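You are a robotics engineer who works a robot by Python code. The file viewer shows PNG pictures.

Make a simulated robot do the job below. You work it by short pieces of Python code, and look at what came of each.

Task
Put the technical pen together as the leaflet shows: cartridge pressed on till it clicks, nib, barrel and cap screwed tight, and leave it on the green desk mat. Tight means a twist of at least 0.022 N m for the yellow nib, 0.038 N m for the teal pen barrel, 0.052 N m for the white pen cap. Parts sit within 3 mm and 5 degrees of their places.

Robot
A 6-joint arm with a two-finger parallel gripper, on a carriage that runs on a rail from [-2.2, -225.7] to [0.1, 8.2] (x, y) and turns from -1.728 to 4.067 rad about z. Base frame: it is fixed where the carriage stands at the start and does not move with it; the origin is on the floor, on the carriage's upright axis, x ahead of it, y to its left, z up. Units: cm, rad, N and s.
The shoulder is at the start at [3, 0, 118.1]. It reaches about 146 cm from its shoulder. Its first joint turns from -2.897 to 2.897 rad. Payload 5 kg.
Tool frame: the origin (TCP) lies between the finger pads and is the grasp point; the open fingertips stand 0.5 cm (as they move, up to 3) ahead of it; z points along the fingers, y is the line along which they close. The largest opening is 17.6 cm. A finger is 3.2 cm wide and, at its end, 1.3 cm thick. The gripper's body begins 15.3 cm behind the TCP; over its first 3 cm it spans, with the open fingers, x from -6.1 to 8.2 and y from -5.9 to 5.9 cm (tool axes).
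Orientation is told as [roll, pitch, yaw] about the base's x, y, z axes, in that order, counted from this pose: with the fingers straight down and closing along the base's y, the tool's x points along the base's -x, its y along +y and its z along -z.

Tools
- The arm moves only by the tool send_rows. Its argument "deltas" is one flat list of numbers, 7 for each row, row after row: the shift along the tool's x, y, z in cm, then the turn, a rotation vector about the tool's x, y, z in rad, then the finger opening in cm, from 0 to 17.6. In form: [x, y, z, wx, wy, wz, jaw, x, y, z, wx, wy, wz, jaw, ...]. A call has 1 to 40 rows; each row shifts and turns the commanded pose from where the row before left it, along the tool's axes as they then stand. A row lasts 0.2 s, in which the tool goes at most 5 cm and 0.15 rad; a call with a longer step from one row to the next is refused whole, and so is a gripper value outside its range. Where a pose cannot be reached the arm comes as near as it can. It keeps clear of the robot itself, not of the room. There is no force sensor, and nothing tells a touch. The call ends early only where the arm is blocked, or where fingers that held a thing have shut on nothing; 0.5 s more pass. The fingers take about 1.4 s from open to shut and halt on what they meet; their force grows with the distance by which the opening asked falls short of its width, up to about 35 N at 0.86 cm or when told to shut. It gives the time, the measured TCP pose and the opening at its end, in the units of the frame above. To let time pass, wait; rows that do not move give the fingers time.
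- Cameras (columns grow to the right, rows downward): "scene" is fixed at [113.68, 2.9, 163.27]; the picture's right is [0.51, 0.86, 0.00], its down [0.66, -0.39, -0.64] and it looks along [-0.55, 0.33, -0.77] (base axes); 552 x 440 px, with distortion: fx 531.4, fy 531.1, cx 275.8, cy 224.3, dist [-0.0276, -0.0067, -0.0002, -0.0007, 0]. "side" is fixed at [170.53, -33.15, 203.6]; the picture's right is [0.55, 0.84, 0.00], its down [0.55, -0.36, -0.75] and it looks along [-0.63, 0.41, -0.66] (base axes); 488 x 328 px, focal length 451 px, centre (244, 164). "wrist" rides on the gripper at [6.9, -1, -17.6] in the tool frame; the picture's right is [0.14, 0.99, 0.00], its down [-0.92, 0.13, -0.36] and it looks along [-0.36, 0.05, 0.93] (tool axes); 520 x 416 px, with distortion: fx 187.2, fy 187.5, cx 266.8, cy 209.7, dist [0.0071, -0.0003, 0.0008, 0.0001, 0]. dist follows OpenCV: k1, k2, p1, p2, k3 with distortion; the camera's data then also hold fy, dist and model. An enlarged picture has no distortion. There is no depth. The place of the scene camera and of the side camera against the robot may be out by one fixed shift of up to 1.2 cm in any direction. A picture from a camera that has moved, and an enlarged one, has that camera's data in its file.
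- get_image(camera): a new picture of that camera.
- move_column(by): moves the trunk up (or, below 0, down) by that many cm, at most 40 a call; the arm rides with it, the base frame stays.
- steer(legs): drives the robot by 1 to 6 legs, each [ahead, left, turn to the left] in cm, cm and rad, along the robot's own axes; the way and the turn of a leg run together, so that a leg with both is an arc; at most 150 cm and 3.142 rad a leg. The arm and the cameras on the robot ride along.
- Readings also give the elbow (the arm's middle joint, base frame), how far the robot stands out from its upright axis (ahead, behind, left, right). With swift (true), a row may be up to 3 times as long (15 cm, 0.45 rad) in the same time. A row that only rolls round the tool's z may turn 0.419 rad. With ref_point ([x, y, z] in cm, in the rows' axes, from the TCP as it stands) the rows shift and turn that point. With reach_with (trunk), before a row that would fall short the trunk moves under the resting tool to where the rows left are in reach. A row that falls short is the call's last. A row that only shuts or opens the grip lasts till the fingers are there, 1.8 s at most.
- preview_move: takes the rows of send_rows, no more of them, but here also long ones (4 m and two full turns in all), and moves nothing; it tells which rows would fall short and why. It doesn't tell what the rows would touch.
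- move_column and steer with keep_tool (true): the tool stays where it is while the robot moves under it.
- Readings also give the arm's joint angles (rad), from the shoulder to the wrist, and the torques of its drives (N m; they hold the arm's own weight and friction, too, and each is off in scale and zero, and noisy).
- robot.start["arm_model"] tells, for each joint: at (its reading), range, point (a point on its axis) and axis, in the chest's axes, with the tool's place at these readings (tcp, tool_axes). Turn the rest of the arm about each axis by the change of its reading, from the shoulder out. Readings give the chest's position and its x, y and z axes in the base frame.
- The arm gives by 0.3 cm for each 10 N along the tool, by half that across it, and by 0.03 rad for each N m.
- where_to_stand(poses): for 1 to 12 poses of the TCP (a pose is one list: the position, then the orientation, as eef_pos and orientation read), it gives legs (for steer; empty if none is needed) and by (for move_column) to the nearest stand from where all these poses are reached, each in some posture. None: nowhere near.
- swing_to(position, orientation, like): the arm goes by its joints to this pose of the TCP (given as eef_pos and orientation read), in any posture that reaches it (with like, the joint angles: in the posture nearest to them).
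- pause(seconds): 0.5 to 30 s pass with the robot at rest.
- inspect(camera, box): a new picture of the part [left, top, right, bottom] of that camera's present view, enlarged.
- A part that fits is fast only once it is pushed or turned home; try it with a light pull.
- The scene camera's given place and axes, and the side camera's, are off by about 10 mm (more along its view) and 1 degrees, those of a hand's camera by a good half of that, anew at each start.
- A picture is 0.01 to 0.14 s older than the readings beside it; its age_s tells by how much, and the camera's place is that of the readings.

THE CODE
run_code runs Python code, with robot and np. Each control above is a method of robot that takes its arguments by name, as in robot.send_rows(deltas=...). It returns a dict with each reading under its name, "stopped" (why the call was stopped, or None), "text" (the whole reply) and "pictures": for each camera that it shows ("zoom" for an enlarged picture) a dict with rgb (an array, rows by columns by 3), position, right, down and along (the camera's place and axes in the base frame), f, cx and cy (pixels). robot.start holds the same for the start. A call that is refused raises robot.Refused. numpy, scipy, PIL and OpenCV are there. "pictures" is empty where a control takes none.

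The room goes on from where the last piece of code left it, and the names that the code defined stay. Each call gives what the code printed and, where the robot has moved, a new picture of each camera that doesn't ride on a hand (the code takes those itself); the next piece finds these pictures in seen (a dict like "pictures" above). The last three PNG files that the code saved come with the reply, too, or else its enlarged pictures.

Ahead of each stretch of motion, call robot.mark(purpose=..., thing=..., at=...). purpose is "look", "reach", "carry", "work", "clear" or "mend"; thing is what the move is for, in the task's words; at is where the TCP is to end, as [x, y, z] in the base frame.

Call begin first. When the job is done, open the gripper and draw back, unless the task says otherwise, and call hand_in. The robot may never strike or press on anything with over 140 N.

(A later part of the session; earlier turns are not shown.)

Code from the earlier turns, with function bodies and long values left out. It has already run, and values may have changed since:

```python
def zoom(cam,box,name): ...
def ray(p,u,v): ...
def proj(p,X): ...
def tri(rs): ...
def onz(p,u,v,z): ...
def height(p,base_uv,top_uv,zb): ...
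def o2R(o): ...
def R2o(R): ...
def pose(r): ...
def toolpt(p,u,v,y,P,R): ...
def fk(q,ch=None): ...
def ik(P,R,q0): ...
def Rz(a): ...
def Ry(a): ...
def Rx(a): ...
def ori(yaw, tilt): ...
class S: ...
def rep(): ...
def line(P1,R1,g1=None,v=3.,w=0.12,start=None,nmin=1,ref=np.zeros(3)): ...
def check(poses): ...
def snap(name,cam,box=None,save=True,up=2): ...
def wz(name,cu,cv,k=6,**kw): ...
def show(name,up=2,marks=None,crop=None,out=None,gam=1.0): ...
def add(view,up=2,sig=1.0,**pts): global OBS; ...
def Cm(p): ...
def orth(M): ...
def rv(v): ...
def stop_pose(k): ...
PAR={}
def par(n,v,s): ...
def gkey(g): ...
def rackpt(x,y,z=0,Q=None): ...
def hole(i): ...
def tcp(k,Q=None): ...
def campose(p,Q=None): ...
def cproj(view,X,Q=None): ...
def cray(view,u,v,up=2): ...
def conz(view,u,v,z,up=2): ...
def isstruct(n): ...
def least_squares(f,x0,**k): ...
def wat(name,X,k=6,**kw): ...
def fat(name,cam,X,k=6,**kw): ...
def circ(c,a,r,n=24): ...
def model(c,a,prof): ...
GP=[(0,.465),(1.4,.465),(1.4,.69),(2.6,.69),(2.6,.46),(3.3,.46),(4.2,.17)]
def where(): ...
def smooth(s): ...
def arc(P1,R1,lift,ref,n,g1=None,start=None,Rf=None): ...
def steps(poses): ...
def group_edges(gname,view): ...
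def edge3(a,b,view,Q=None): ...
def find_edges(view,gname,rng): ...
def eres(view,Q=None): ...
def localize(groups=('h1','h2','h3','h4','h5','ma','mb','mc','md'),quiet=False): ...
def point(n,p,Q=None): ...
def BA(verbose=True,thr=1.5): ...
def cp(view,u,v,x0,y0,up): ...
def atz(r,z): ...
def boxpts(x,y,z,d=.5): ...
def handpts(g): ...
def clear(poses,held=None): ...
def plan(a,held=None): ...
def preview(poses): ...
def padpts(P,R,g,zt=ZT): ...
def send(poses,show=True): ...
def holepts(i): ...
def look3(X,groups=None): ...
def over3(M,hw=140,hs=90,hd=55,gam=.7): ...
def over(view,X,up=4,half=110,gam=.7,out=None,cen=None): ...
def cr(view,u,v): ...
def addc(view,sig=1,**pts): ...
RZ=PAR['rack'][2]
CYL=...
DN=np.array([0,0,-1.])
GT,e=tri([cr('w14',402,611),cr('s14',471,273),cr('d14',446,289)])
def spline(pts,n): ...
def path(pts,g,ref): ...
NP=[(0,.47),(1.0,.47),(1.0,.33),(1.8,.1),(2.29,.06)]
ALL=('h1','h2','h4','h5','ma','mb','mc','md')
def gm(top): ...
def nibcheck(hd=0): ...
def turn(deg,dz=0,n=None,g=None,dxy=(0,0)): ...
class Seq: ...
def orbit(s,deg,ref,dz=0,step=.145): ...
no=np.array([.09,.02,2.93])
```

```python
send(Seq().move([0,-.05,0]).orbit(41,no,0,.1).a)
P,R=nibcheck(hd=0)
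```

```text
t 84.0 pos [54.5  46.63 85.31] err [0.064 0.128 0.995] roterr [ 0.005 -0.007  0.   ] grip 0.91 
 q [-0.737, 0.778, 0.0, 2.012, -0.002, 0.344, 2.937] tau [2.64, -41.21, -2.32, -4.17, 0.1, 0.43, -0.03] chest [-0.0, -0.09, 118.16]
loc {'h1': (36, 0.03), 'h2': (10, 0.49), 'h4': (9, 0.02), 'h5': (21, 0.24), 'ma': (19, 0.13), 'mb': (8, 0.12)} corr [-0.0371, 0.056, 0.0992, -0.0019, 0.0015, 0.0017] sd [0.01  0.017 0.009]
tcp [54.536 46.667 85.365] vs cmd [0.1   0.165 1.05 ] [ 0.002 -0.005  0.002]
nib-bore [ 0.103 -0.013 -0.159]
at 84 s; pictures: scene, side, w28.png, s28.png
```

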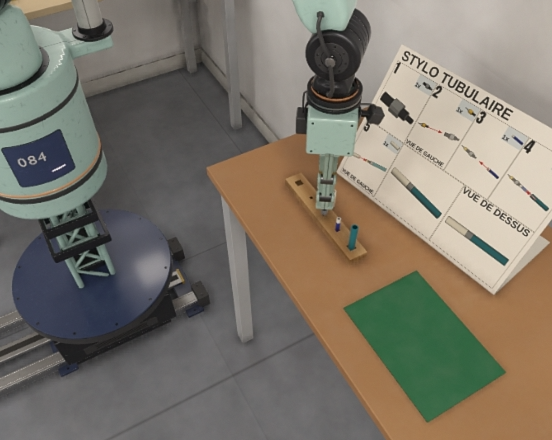

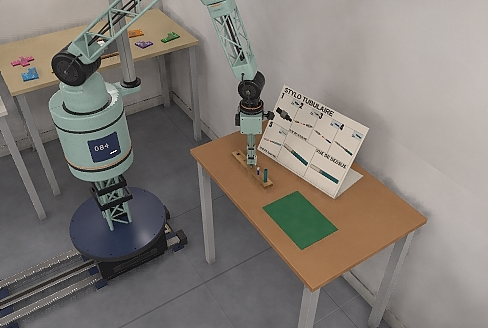

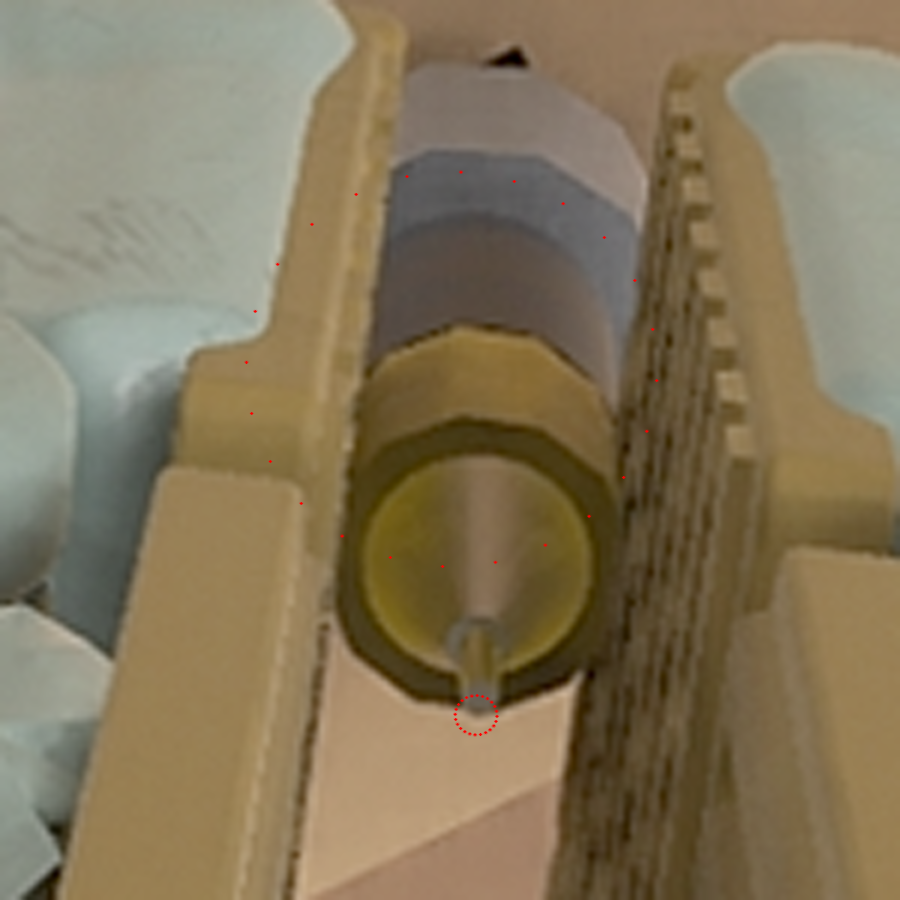

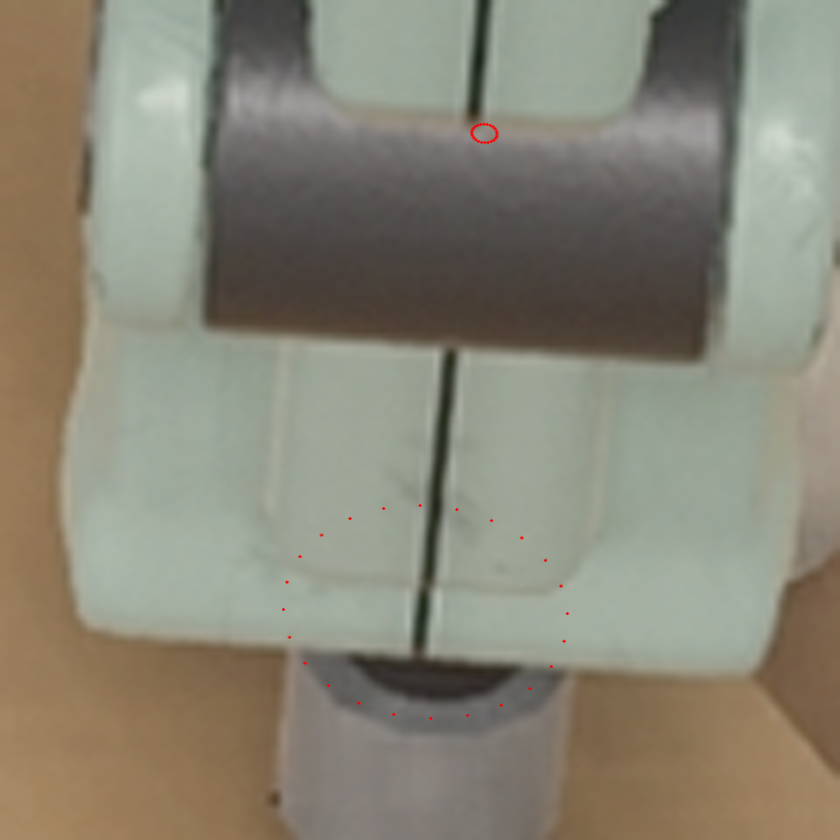

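```python
OFF=np.array([-.01,.09,.12])
c=hole(3)-OFF
s=Seq();d=(c-s.R@no*[1,1,0]-s.P)*[1,1,0]
s.move(d+[0,0,.95],2).grip(1.7);s.move((c-s.P)*[1,1,0]+[0,0,.2]).turn(-330,.41)
send(s.a)
no=np.array([0,0,2.92])
P,R=nibcheck(hd=0)
```

```text
t 89.3 pos [54.46 46.71 85.54] err [-0.088  0.023  0.075] roterr [0.004 0.003 0.007] grip 1.69 
 q [-0.735, 0.777, 0.0, 2.007, 0.009, 0.36, -2.838] tau [0.98, -58.64, -1.93, -10.8, -0.19, -0.23, 0.15] chest [0.05, -0.05, 118.15]
loc {'h4': (13, 0.02), 'h5': (16, 0.19), 'ma': (11, 0.1)} corr [-0.0591, 0.0807, 0.1285, -0.0004, -0.0006, -0.0011] sd [0.012 0.015 0.047]
tcp [54.507 46.738 85.601] vs cmd [-0.041  0.05   0.136] [0.001 0.002 0.004]
nib-bore [-0.015 -0.007  0.086]
at 89 s; pictures: scene, side, w29.png, s29.png
```

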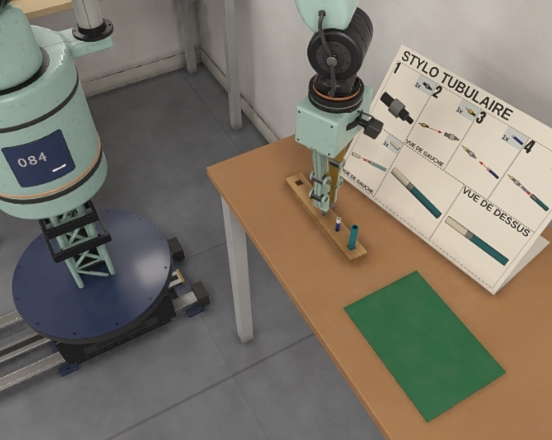

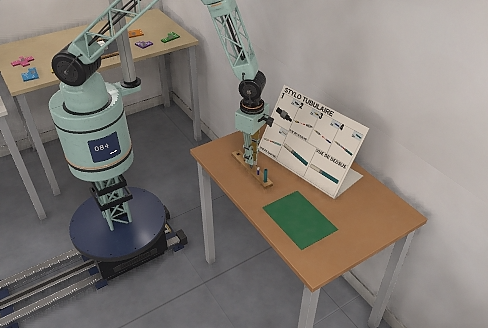

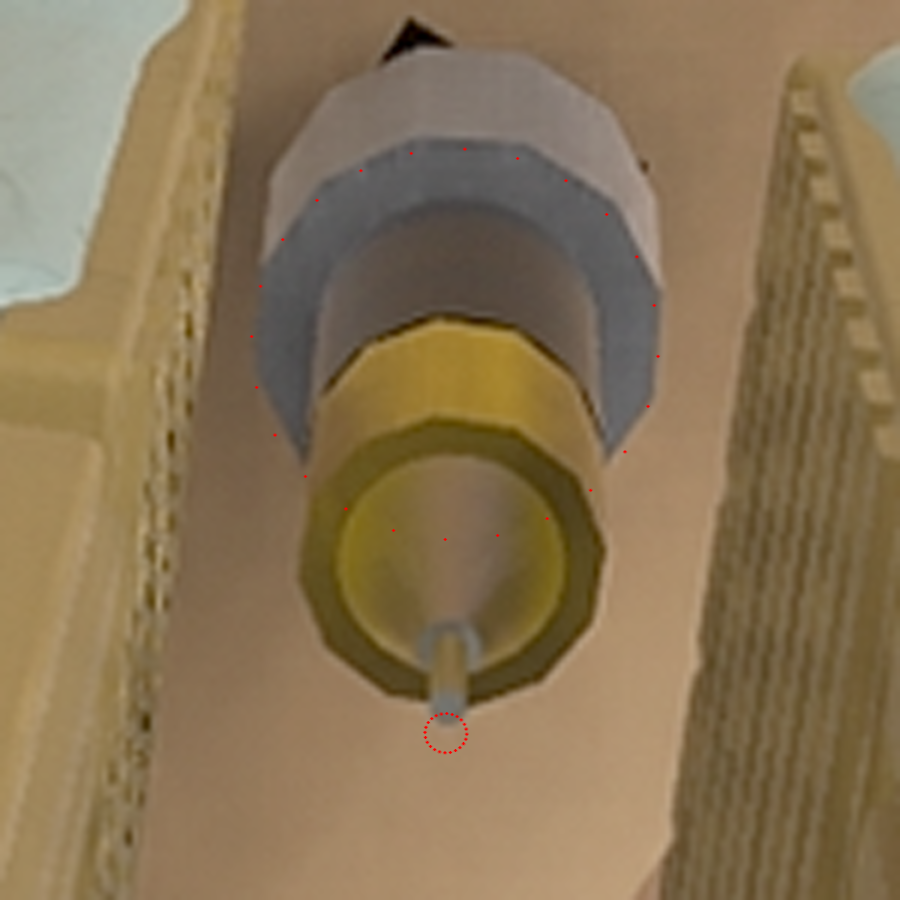

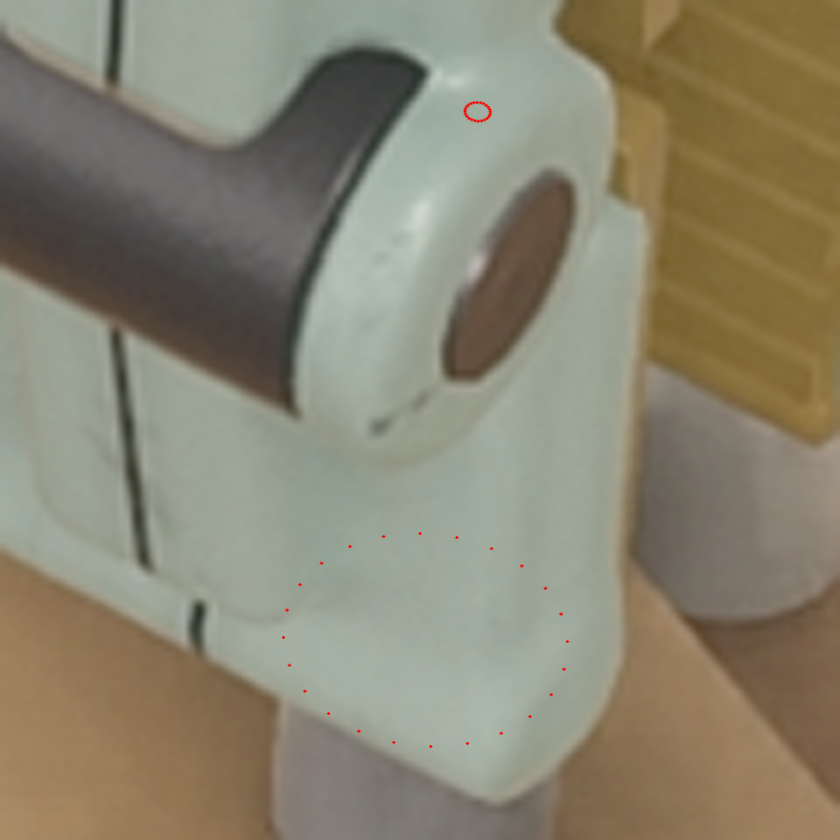

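```python
no=np.array([.02,0,2.98])
send(Seq().grip(0).move([0,-.03,-1.05],3).turn(135,.22).a)
def wonly(X,M,half=75):
    k=len(S.log);P,R=look3(X,ALL);over('w%d'%k,M,int(450/half),half,cen=X);return P,R
P,R=wonly(GT+[0,0,.3],gm(GT)[48:]);print(P+R@no-hole(3))
```

```text
t 93.2 pos [54.51 46.67 85.48] err [-0.038  0.013  1.065] roterr [ 0.007 -0.004  0.005] grip 0.95 
 q [-0.735, 0.778, 0.0, 2.009, 0.007, 0.347, -0.48] tau [1.93, -42.7, -3.61, -5.61, 0.18, -0.03, -0.04] chest [-0.0, -0.1, 118.16]
loc {'h1': (36, 0.03), 'h2': (36, 0.5), 'h4': (7, 0.25), 'h5': (14, 0.21), 'ma': (16, 0.12), 'mb': (20, 0.12), 'mc': (20, 0.13)} corr [-0.123, 0.0355, -0.0265, -0.0004, -0.0001, 0.0033] sd [0.007 0.01  0.012]
tcp [54.576 46.735 85.442] vs cmd [0.028 0.078 1.028] [ 0.008 -0.003  0.006]
[ 0.04  -0.038  2.863]
at 93 s; pictures: scene, side, w30.png
```

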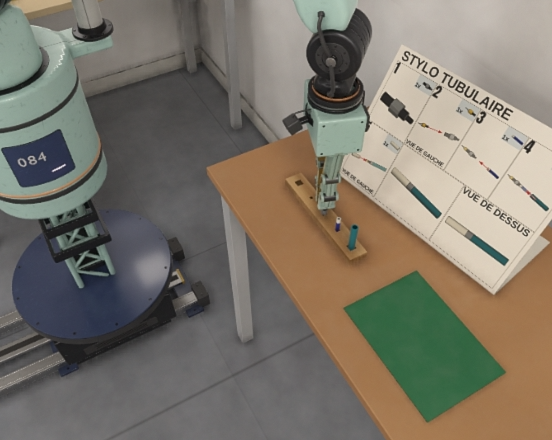

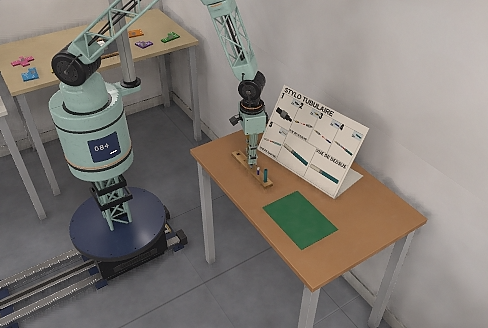

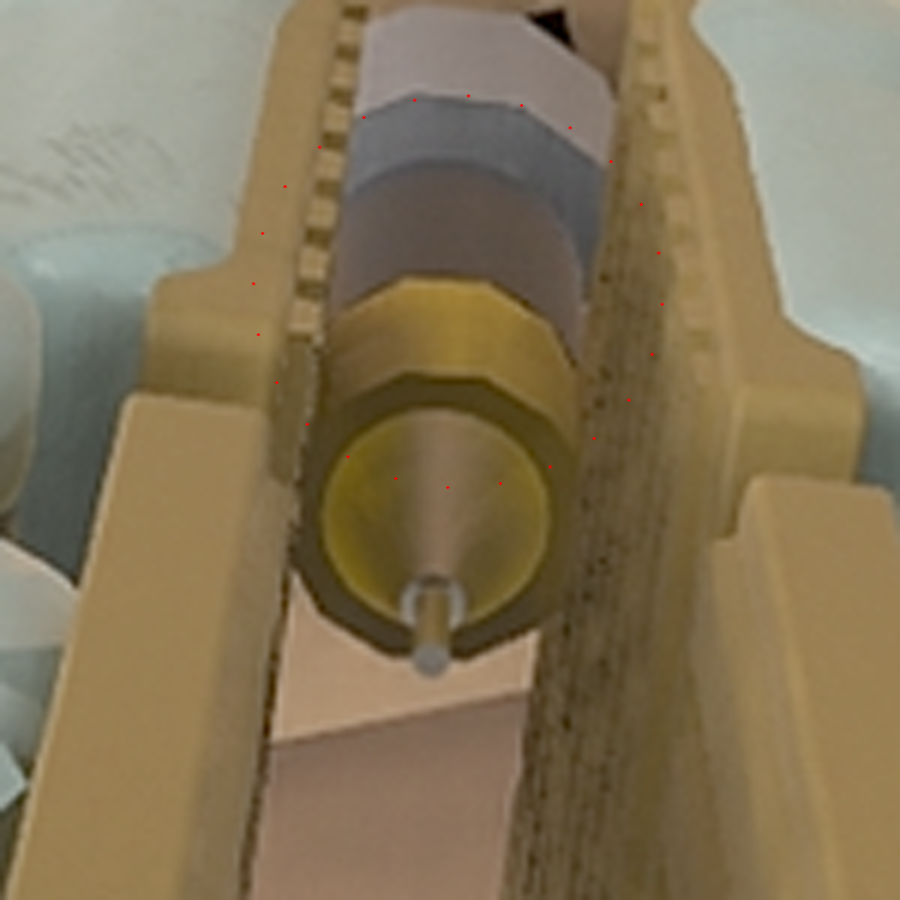

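```python
send(Seq().turn(15,.1).a)
P,R=wonly(GT+[0,0,.3],gm(GT)[48:]);print(P+R@no-hole(3))
```

```text
t 94.2 pos [54.48 46.65 85.46] err [-0.068 -0.007  1.045] roterr [-0.001 -0.003  0.003] grip 0.95 
 q [-0.738, 0.78, 0.0, 2.007, -0.009, 0.353, -0.201] tau [2.19, -41.91, -2.3, -5.57, 0.12, -0.35, 0.18] chest [-0.16, -0.02, 118.13]
loc {'h1': (36, 0.01), 'h2': (36, 0.51), 'h4': (6, 0.25), 'h5': (12, 0.25), 'ma': (20, 0.12), 'mb': (2, 0.11), 'mc': (20, 0.1), 'md': (20, 0.03)} corr [0.0777, 0.012, 0.0806, -0.0005, -0.0002, 0.0024] sd [0.006 0.009 0.013]
tcp [54.54  46.716 85.415] vs cmd [-0.009  0.059  1.   ] [-0.    -0.004  0.005]
[ 0.    -0.078  2.836]
at 94 s; pictures: scene, side, w31.png
```

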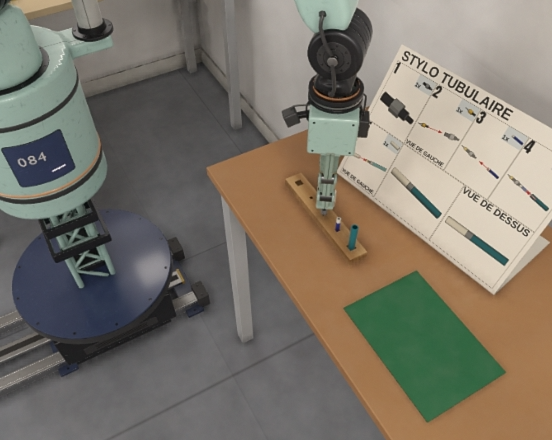

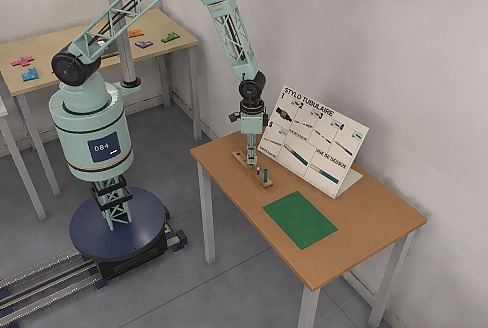

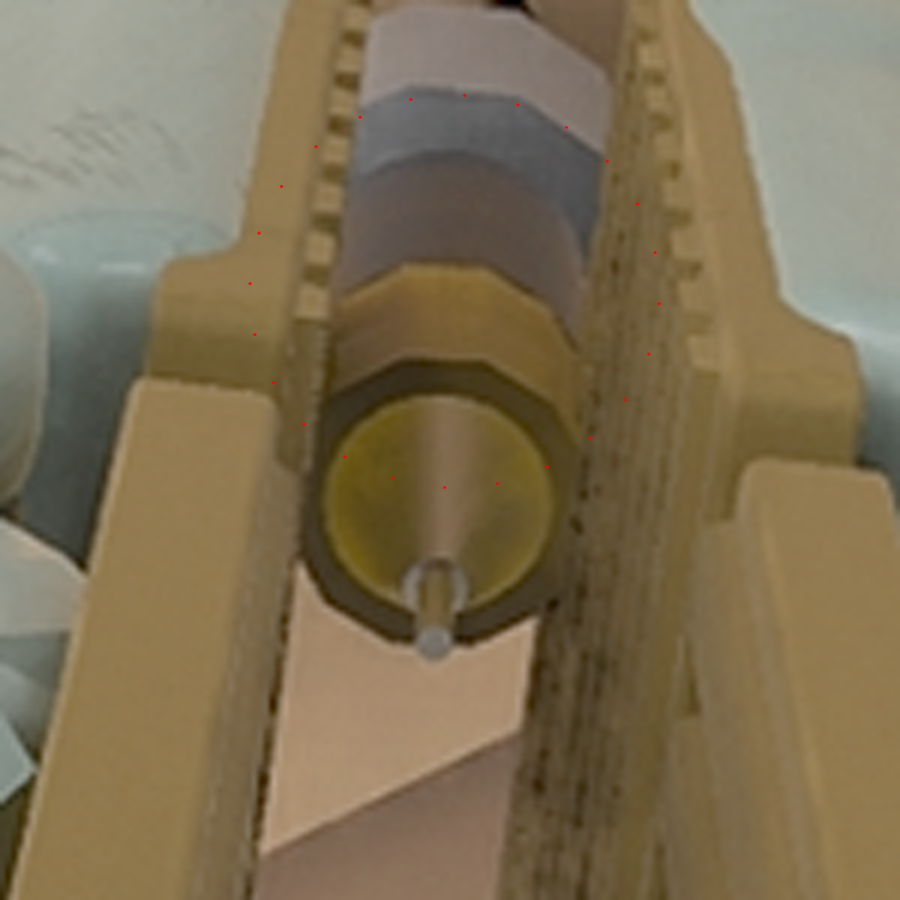

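```python
CYL.pop('grip')
no=np.array([.06,0,2.94]);nd=np.array([0,0,1.])
CT=PAR['carttop'].copy()
OFF=np.array([-.03,.03,.14])
P1=CT+[0,0,.45]-S.R@(no+4.2*nd)-OFF
s=Seq().move([0,0,1.1],2).move([0,0,1.2],2);s.add(arc(P1,S.R,(4.5,1.2),no,9,start=s.st))
plan(s.a[4:],model(no,nd,GP))
robot.mark(purpose='carry',thing='grip section with nib, to the cartridge',at=(P1-[0,0,.5]).tolist())
send(s.a)
ALL=('h1','h2','h3','h4','h5','ma','mb','mc','md')
P,R=look3(CT+[0,0,1.5],ALL)
CP=[(0,.42),(0,.27),(1.0,.42)]
def stackM(P,R): return np.concatenate([model(P+R@no,R@nd,GP[2:]),model(P+R@no,-R@nd,NP[-1:]+NP[2:3])])
print(P+R@(no+4.2*nd)-CT)
over3(np.concatenate([stackM(P,R),model(CT,DN,CP)]),hw=90,hs=90)
```

```text
max step 3.22 0
n 9 qmin [-0.736  0.721 -0.     1.907 -0.     0.391 -0.251] qmax [-0.691  0.748  0.     2.002  0.     0.496 -0.206] end [-0.691  0.741  0.     1.907  0.     0.494 -0.251]
clear {'cap': 2.84, 'cart': 0.31, 'bar': 2.75, 'rack': 0.89, 'table': 2.49, 'leaf': 10.96}
t 97.1 pos [59.5  46.71 90.58] err [-0.103 -0.021  0.102] roterr [ 0.004 -0.002 -0.   ] grip 0.95 
 q [-0.689, 0.737, 0.0, 1.911, 0.007, 0.49, -0.26] tau [1.8, -59.49, -1.23, -13.51, -0.3, -0.22, 0.0] chest [-0.11, 0.02, 118.12]
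loc {'h1': (36, 0.02), 'h2': (36, 0.49), 'h3': (36, 0.01), 'h4': (12, 0.01), 'ma': (20, 0.12), 'mc': (20, 0.13), 'md': (20, 0.01)} corr [-0.0004, 0.0694, 0.0862, 0.0001, 0.0003, -0.0002] sd [0.008 0.016 0.012]
tcp [59.573 46.764 90.687] vs cmd [-0.03   0.033  0.209] [0.004 0.    0.002]
[-0.004  0.028  0.519]
at 97 s; pictures: scene, side, w32.png, s32.png, d32.png
```

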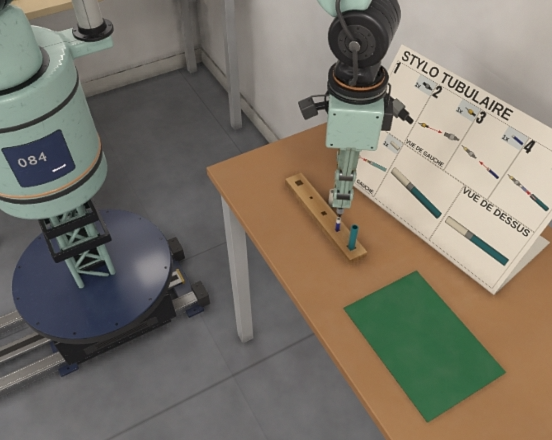

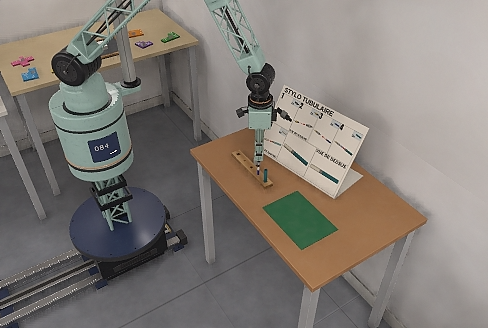

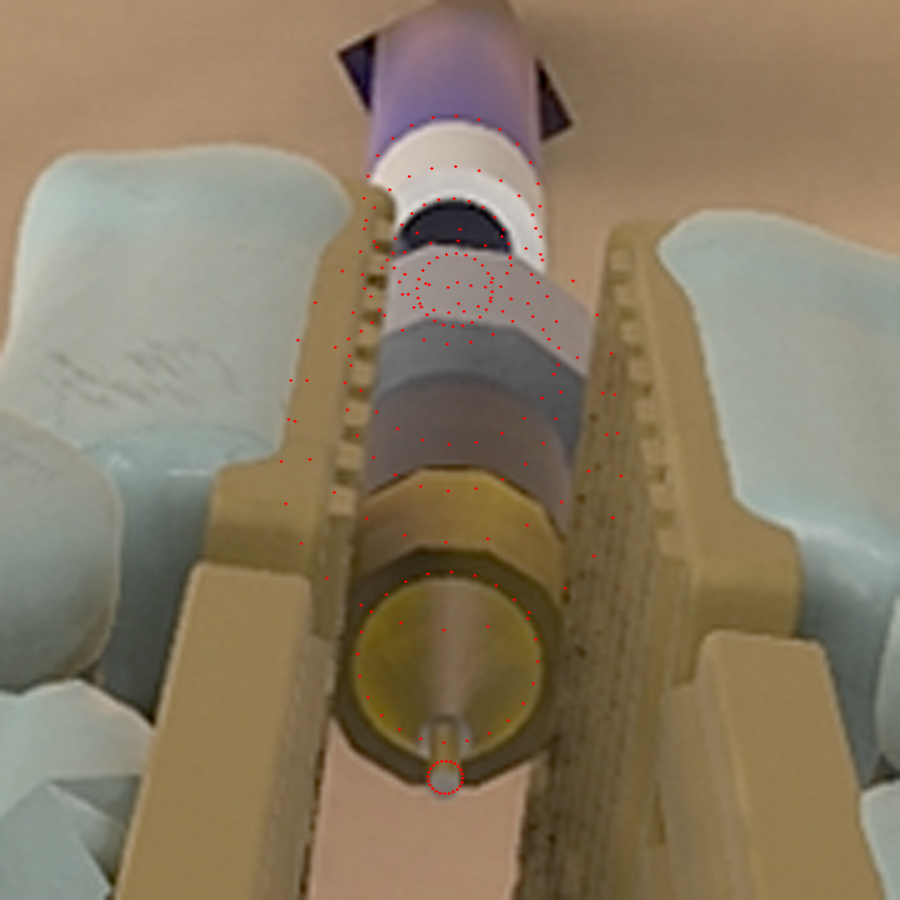

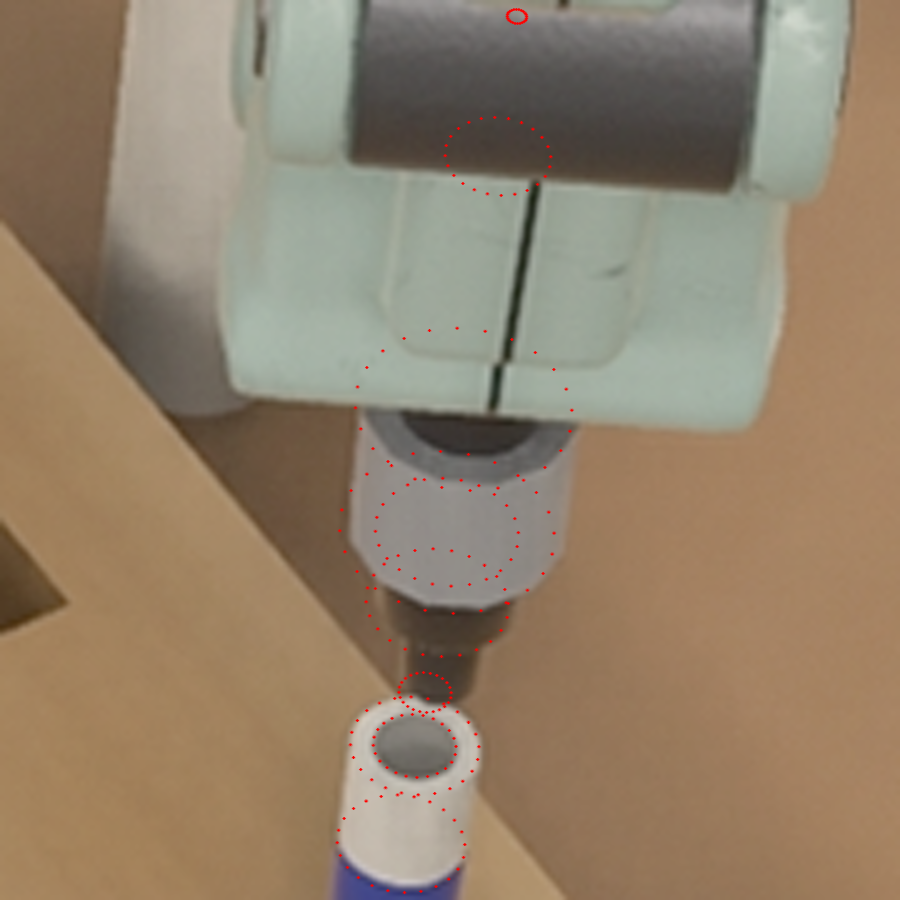

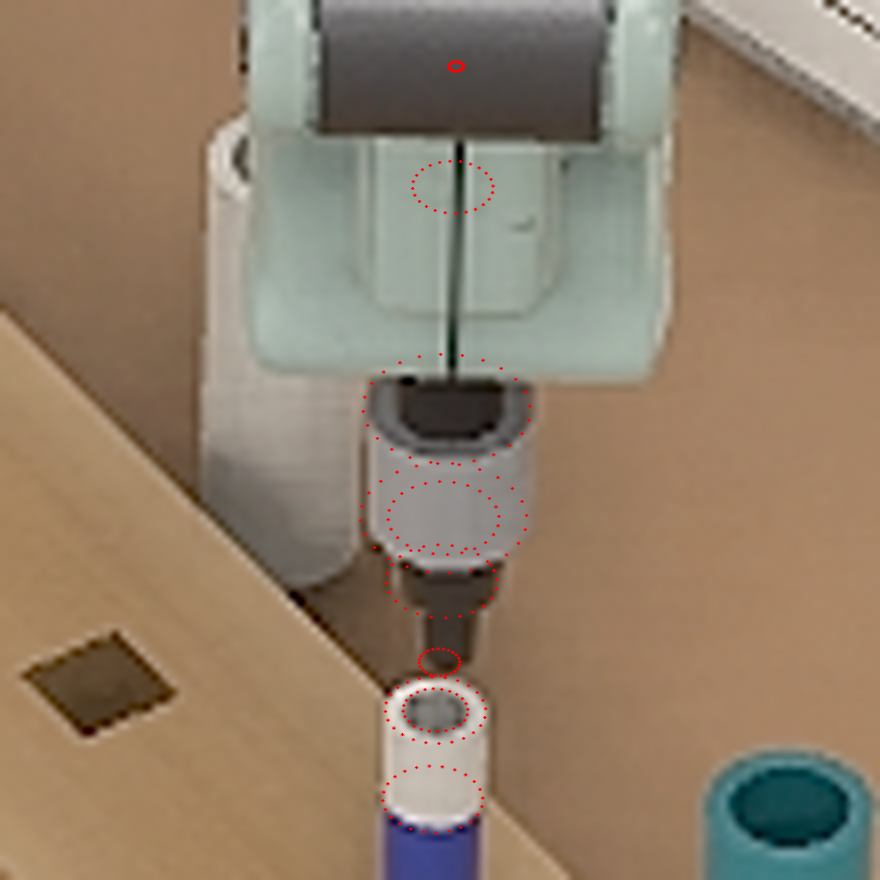

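```python
no=np.array([.04,0,2.92]);nd=np.array([-.015,0,1.]);nd/=np.linalg.norm(nd)
def align(P,R,ref,ax,target):
    "command pose which puts the measured ref point on target with ax straight down"
    w=np.cross(R@ax,DN);Rn=rv(w)@S.R
    return S.P+S.R@ref+(target-(P+R@ref))-Rn@ref,Rn
tipT=no+4.2*nd
P1,R1=align(P,R,tipT,nd,CT+[0,0,.15])
send([((S.P+P1)/2,R1,0),(P1,R1,0)])
P,R=look3(CT+[0,0,1.5],ALL);print(P+R@tipT-CT,R@nd)
over3(np.concatenate([stackM(P,R),model(CT,DN,CP)]),hw=90,hs=90,hd=0)
```

```text
t 97.9 pos [59.56 46.73 90.14] err [-0.057 -0.018  0.052] roterr [ 0.002 -0.001 -0.   ] grip 0.95 
 q [-0.693, 0.747, 0.0, 1.899, -0.009, 0.51, -0.243] tau [1.64, -61.61, -0.88, -12.2, -0.07, 0.17, -0.12] chest [0.1, 0.1, 118.09]
loc {'h1': (36, 0.01), 'h2': (36, 0.5), 'h3': (36, 0.01), 'h4': (12, 0.02), 'ma': (20, 0.13), 'mc': (20, 0.0), 'md': (20, 0.0)} corr [-0.0932, -0.0002, 0.0302, 0.0004, 0.0005, 0.0009] sd [0.008 0.016 0.011]
tcp [59.549 46.753 90.299] vs cmd [-0.068  0.005  0.211] [ 0.005 -0.     0.001]
[-0.031 -0.018  0.152] [ 0.001  0.001 -1.   ]
at 98 s; pictures: scene, side, w33.png, s33.png
```

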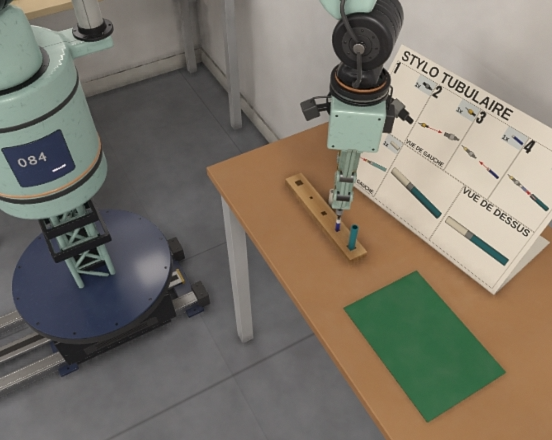

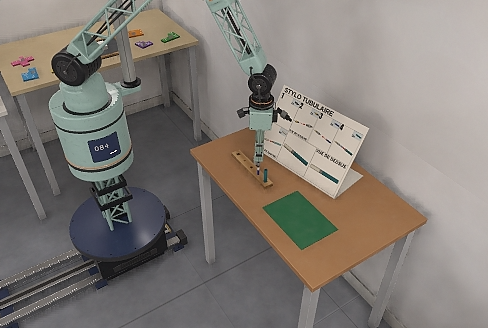

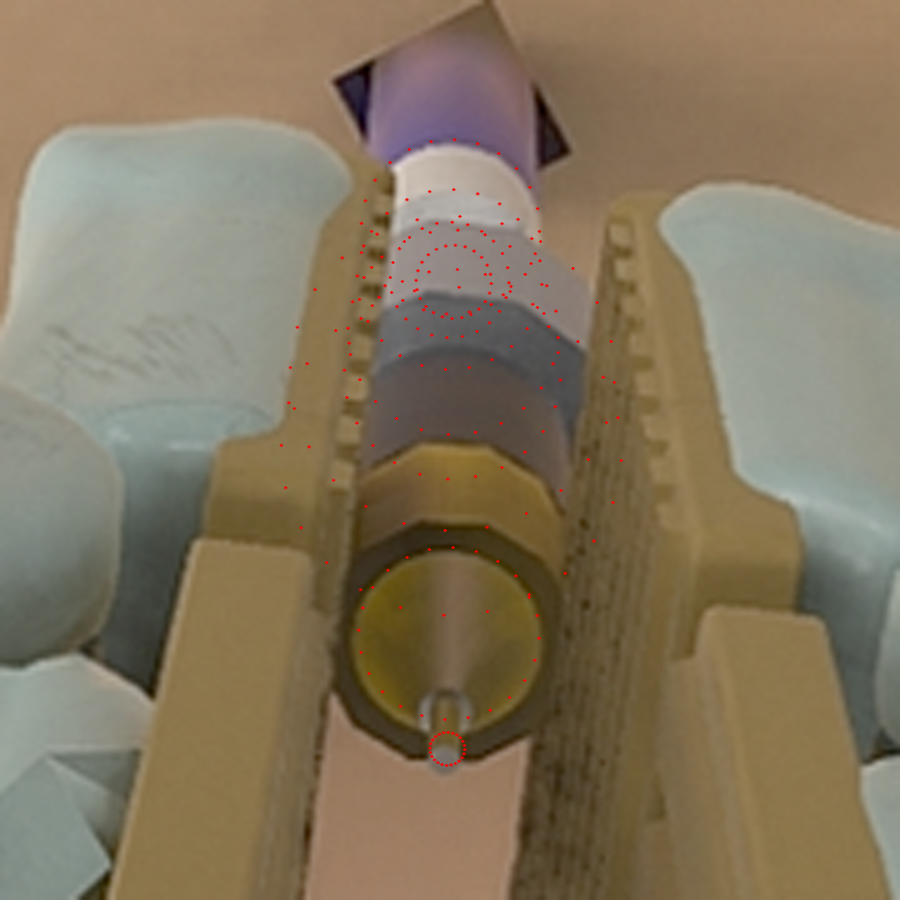

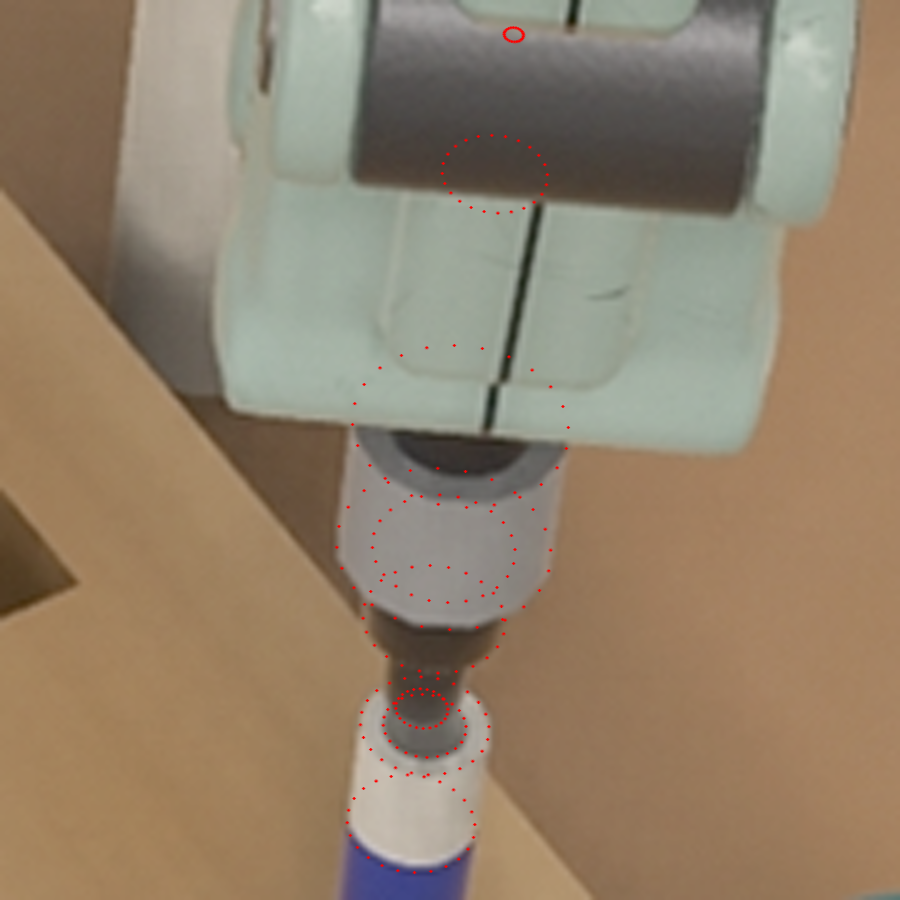

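```python
robot.mark(purpose='work',thing='cartridge',at=(P-[0,0,.95]).tolist())
send(Seq().move([.04,.02,-.15]).move([0,0,-1.05],5).a)
def cartcheck():
    P,R=look3(CT+[0,0,1.],ALL);print('tip-top',P+R@tipT-CT,R@nd)
    k=len(S.log);M=np.concatenate([model(P+R@no,R@nd,GP[2:4]),model(CT,DN,CP[2:])]);over('s%d'%k,M,7,64,.6);over('d%d'%k,M,10,44,.6);return P,R
P,R=cartcheck()
```

```text
t 99.5 pos [59.47 46.82 89.13] err [-0.187  0.052  0.242] roterr [ 0.006 -0.003  0.001] grip 0.95 
 q [-0.695, 0.761, 0.0, 1.899, -0.009, 0.494, -0.241] tau [1.88, -54.5, -2.78, -9.05, -0.21, -0.24, -0.03] chest [0.07, 0.09, 118.09]
loc {'h1': (36, 0.01), 'h2': (36, 0.5), 'h3': (36, 0.0), 'h4': (17, 0.0), 'ma': (20, 0.12), 'mc': (20, 0.01), 'md': (20, 0.01)} corr [0.03, -0.0666, 0.0053, -0.0002, 0.0, 0.0015] sd [0.007 0.014 0.011]
tcp [59.602 46.939 89.258] vs cmd [-0.055  0.171  0.37 ] [ 0.005 -0.002  0.002]
tip-top [ 0.031  0.166 -0.889] [ 0.002  0.001 -1.   ]
at 100 s; pictures: scene, side, s34.png, d34.png
```

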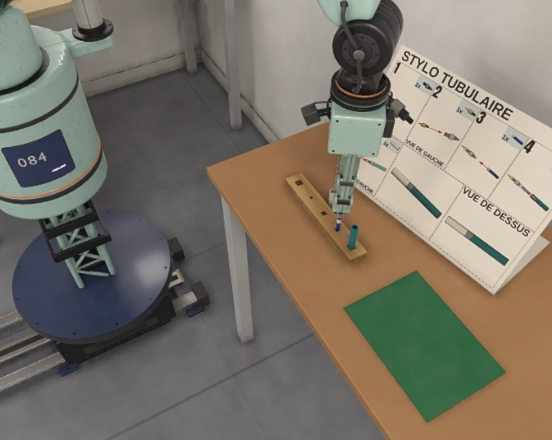

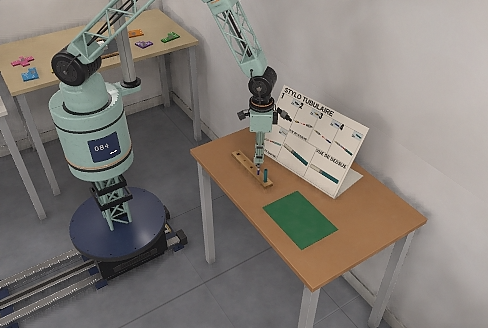

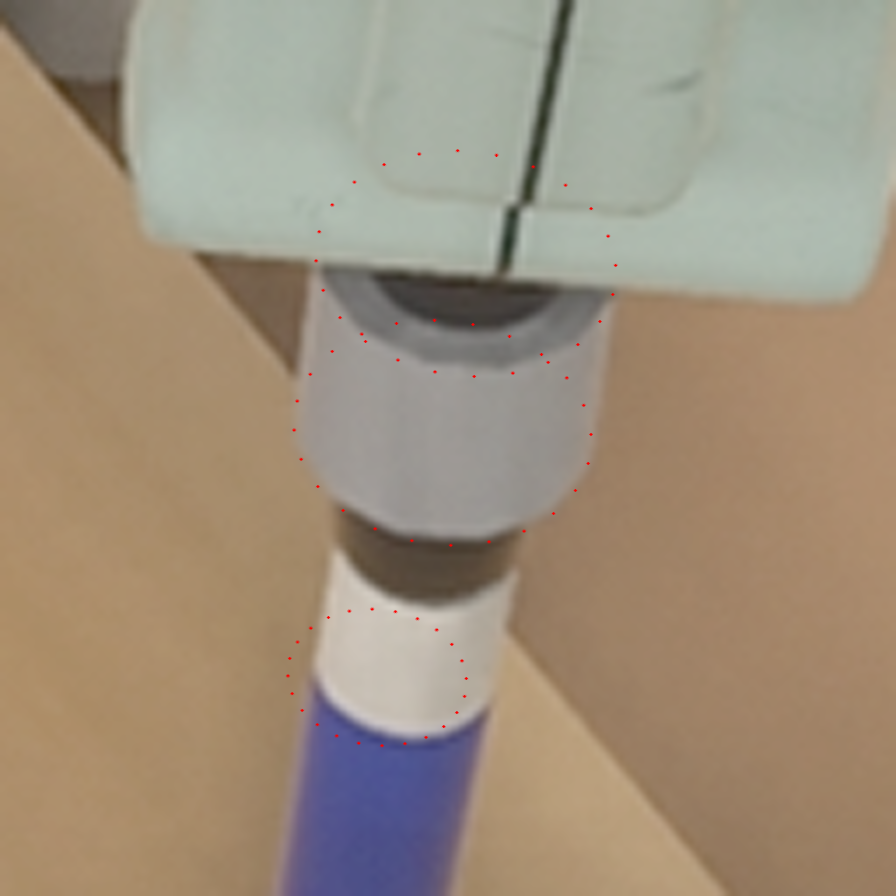

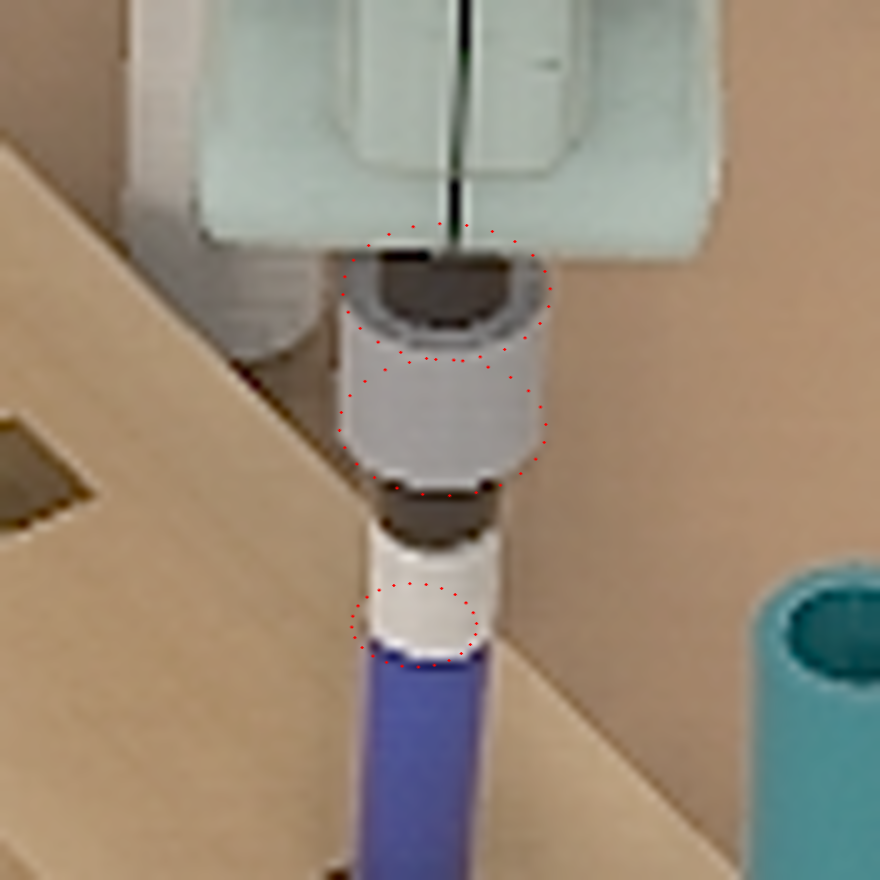

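```python
send(Seq().move([-.02,-.13,0]).move([0,0,-.55],3).wait().a)
P,R=cartcheck()
```

```text
t 100.6 pos [59.66 46.62 89.16] err [ 0.023 -0.018  0.822] roterr [ 0.006 -0.004  0.001] grip 0.95 
 q [-0.691, 0.761, 0.0, 1.901, -0.009, 0.49, -0.244] tau [1.46, -47.78, -1.85, -7.12, -0.05, -0.23, -0.04] chest [-0.13, -0.12, 118.06]
loc {'h1': (36, 0.0), 'h2': (36, 0.5), 'h3': (36, 0.01), 'h4': (13, 0.02), 'ma': (20, 0.01), 'mc': (20, 0.06), 'md': (20, 0.01)} corr [-0.0879, 0.0133, 0.0108, -0.0005, -0.0, 0.0018] sd [0.008 0.014 0.011]
tcp [59.646 46.726 89.209] vs cmd [0.009 0.088 0.871] [ 0.006 -0.002  0.002]
tip-top [ 0.08  -0.034 -0.939] [ 0.003  0.003 -1.   ]
at 101 s; pictures: scene, side, s35.png, d35.png
```

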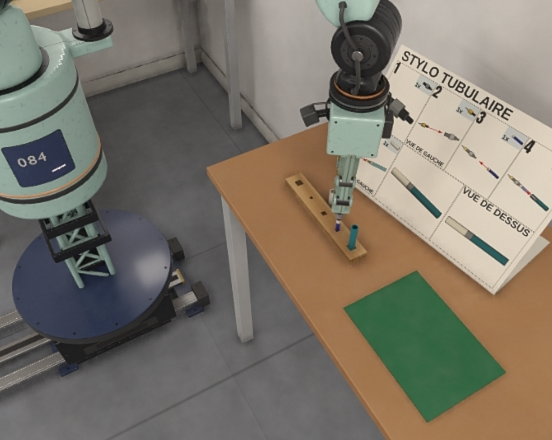

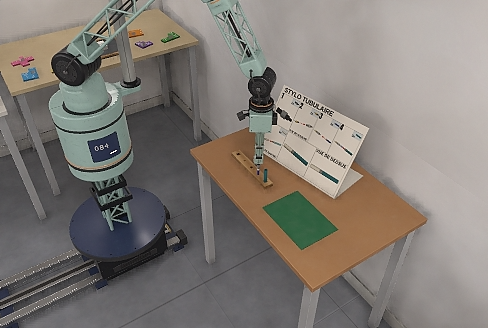

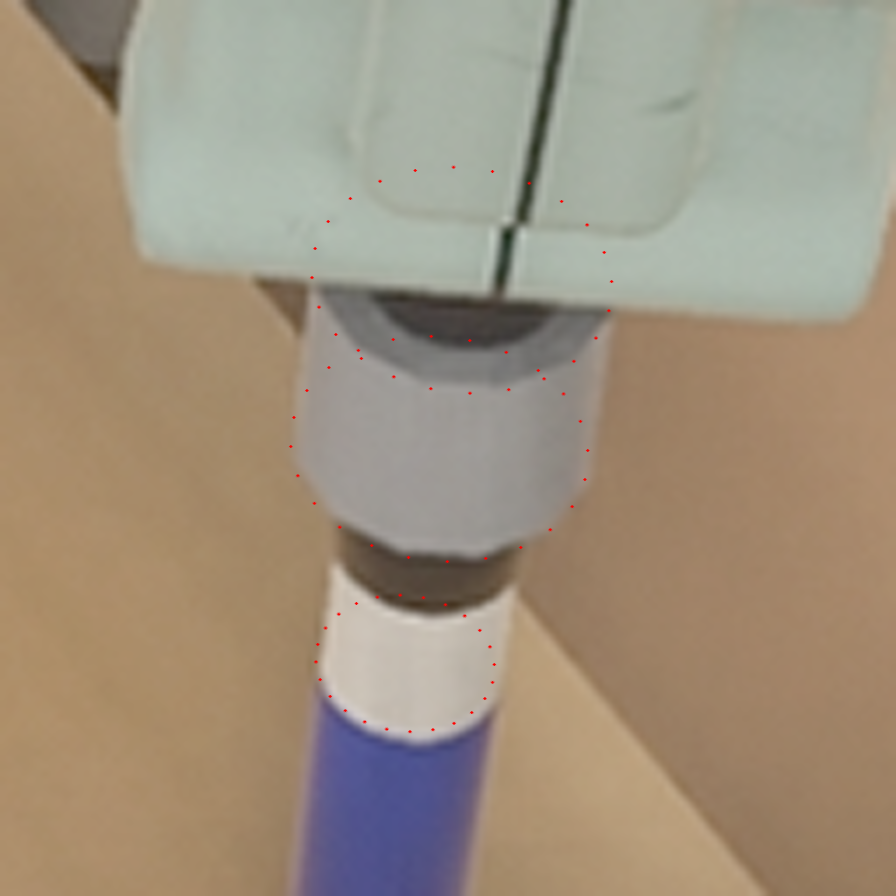

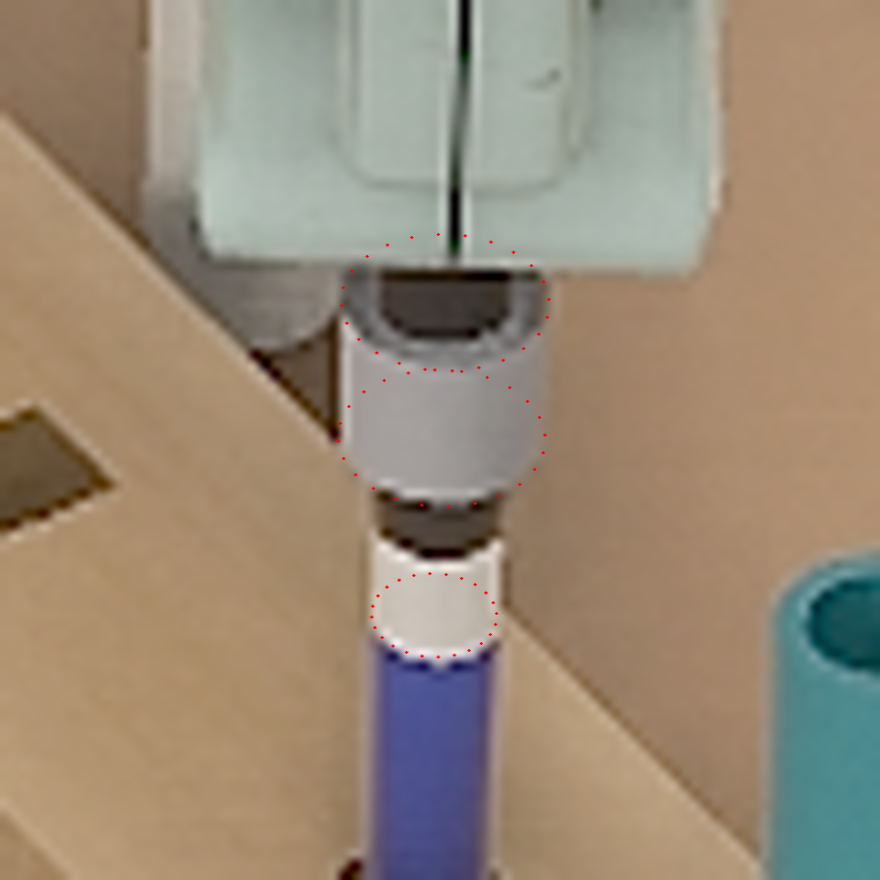

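```python
send(Seq().move([-.05,0,-.4],2).wait().a)
P,R=look3(CT+[0,0,1.],ALL);print('tip-top',P+R@tipT-CT)
robot.mark(purpose='carry',thing='grip section with nib and cartridge, to the barrel',at=(PAR['bartop']+[0,0,5.8]).tolist())
send(Seq().move([0,0.03,1.3],2).move([0,0,1.4],2).move([0,0,1.5]).a)
P,R=look3(CT+[0,0,2.],ALL);print('tip-top',P+R@tipT-CT,R@nd)
CL=CT[2]-(RZ-1.2);print('cartridge length',CL)
SM=GP[2:4]+[(3.4+.92,.42),(3.4+CL-.05,.42)]
k=len(S.log);M=model(P+R@no,R@nd,SM);over('s%d'%k,M,4,110,.6);over('d%d'%k,M,7,64,.6);over('w%d'%k,M,4,110,.6)
```

```text
t 101.3 pos [59.41 46.76 89.04] err [-0.177  0.122  1.102] roterr [ 0.009 -0.004  0.004] grip 0.95 
 q [-0.691, 0.763, 0.0, 1.902, -0.009, 0.485, -0.244] tau [3.31, -41.38, -1.81, -7.35, 0.0, -0.1, 0.16] chest [-0.15, -0.14, 118.06]
loc {'h1': (36, 0.03), 'h2': (36, 0.54), 'h3': (36, 0.06), 'h4': (13, 0.07), 'ma': (20, 0.1), 'mc': (20, 0.12), 'md': (20, 0.12)} corr [-0.0313, 0.0662, -0.0178, -0.0009, 0.0007, 0.0009] sd [0.008 0.015 0.011]
tcp [59.612 46.731 89.145] vs cmd [0.025 0.093 1.207] [ 0.007 -0.004  0.002]
tip-top [ 0.06  -0.025 -1.003]
t 102.8 pos [59.5  46.52 92.2 ] err [-0.087 -0.148  0.062] roterr [ 0.004 -0.    -0.   ] grip 0.95 
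 q [-0.691, 0.721, 0.0, 1.897, -0.007, 0.538, -0.248] tau [1.9, -60.56, 0.04, -13.98, -0.32, -0.35, 0.01] chest [0.01, 0.03, 118.14]
loc {'h1': (36, 0.03), 'h2': (36, 0.5), 'h3': (36, 0.0), 'h4': (22, 0.01), 'ma': (20, 0.13), 'mc': (20, 0.12), 'md': (20, 0.06)} corr [-0.0456, 0.0895, 0.1034, 0.0005, 0.0014, 0.0006] sd [0.01  0.02  0.013]
tcp [59.599 46.615 92.332] vs cmd [ 0.012 -0.053  0.194] [0.003 0.001 0.002]
tip-top [ 0.01  -0.166  2.184] [-0. -0. -1.]
cartridge length 4.629252994091942
at 103 s; pictures: scene, side, s37.png, d37.png, w37.png
```

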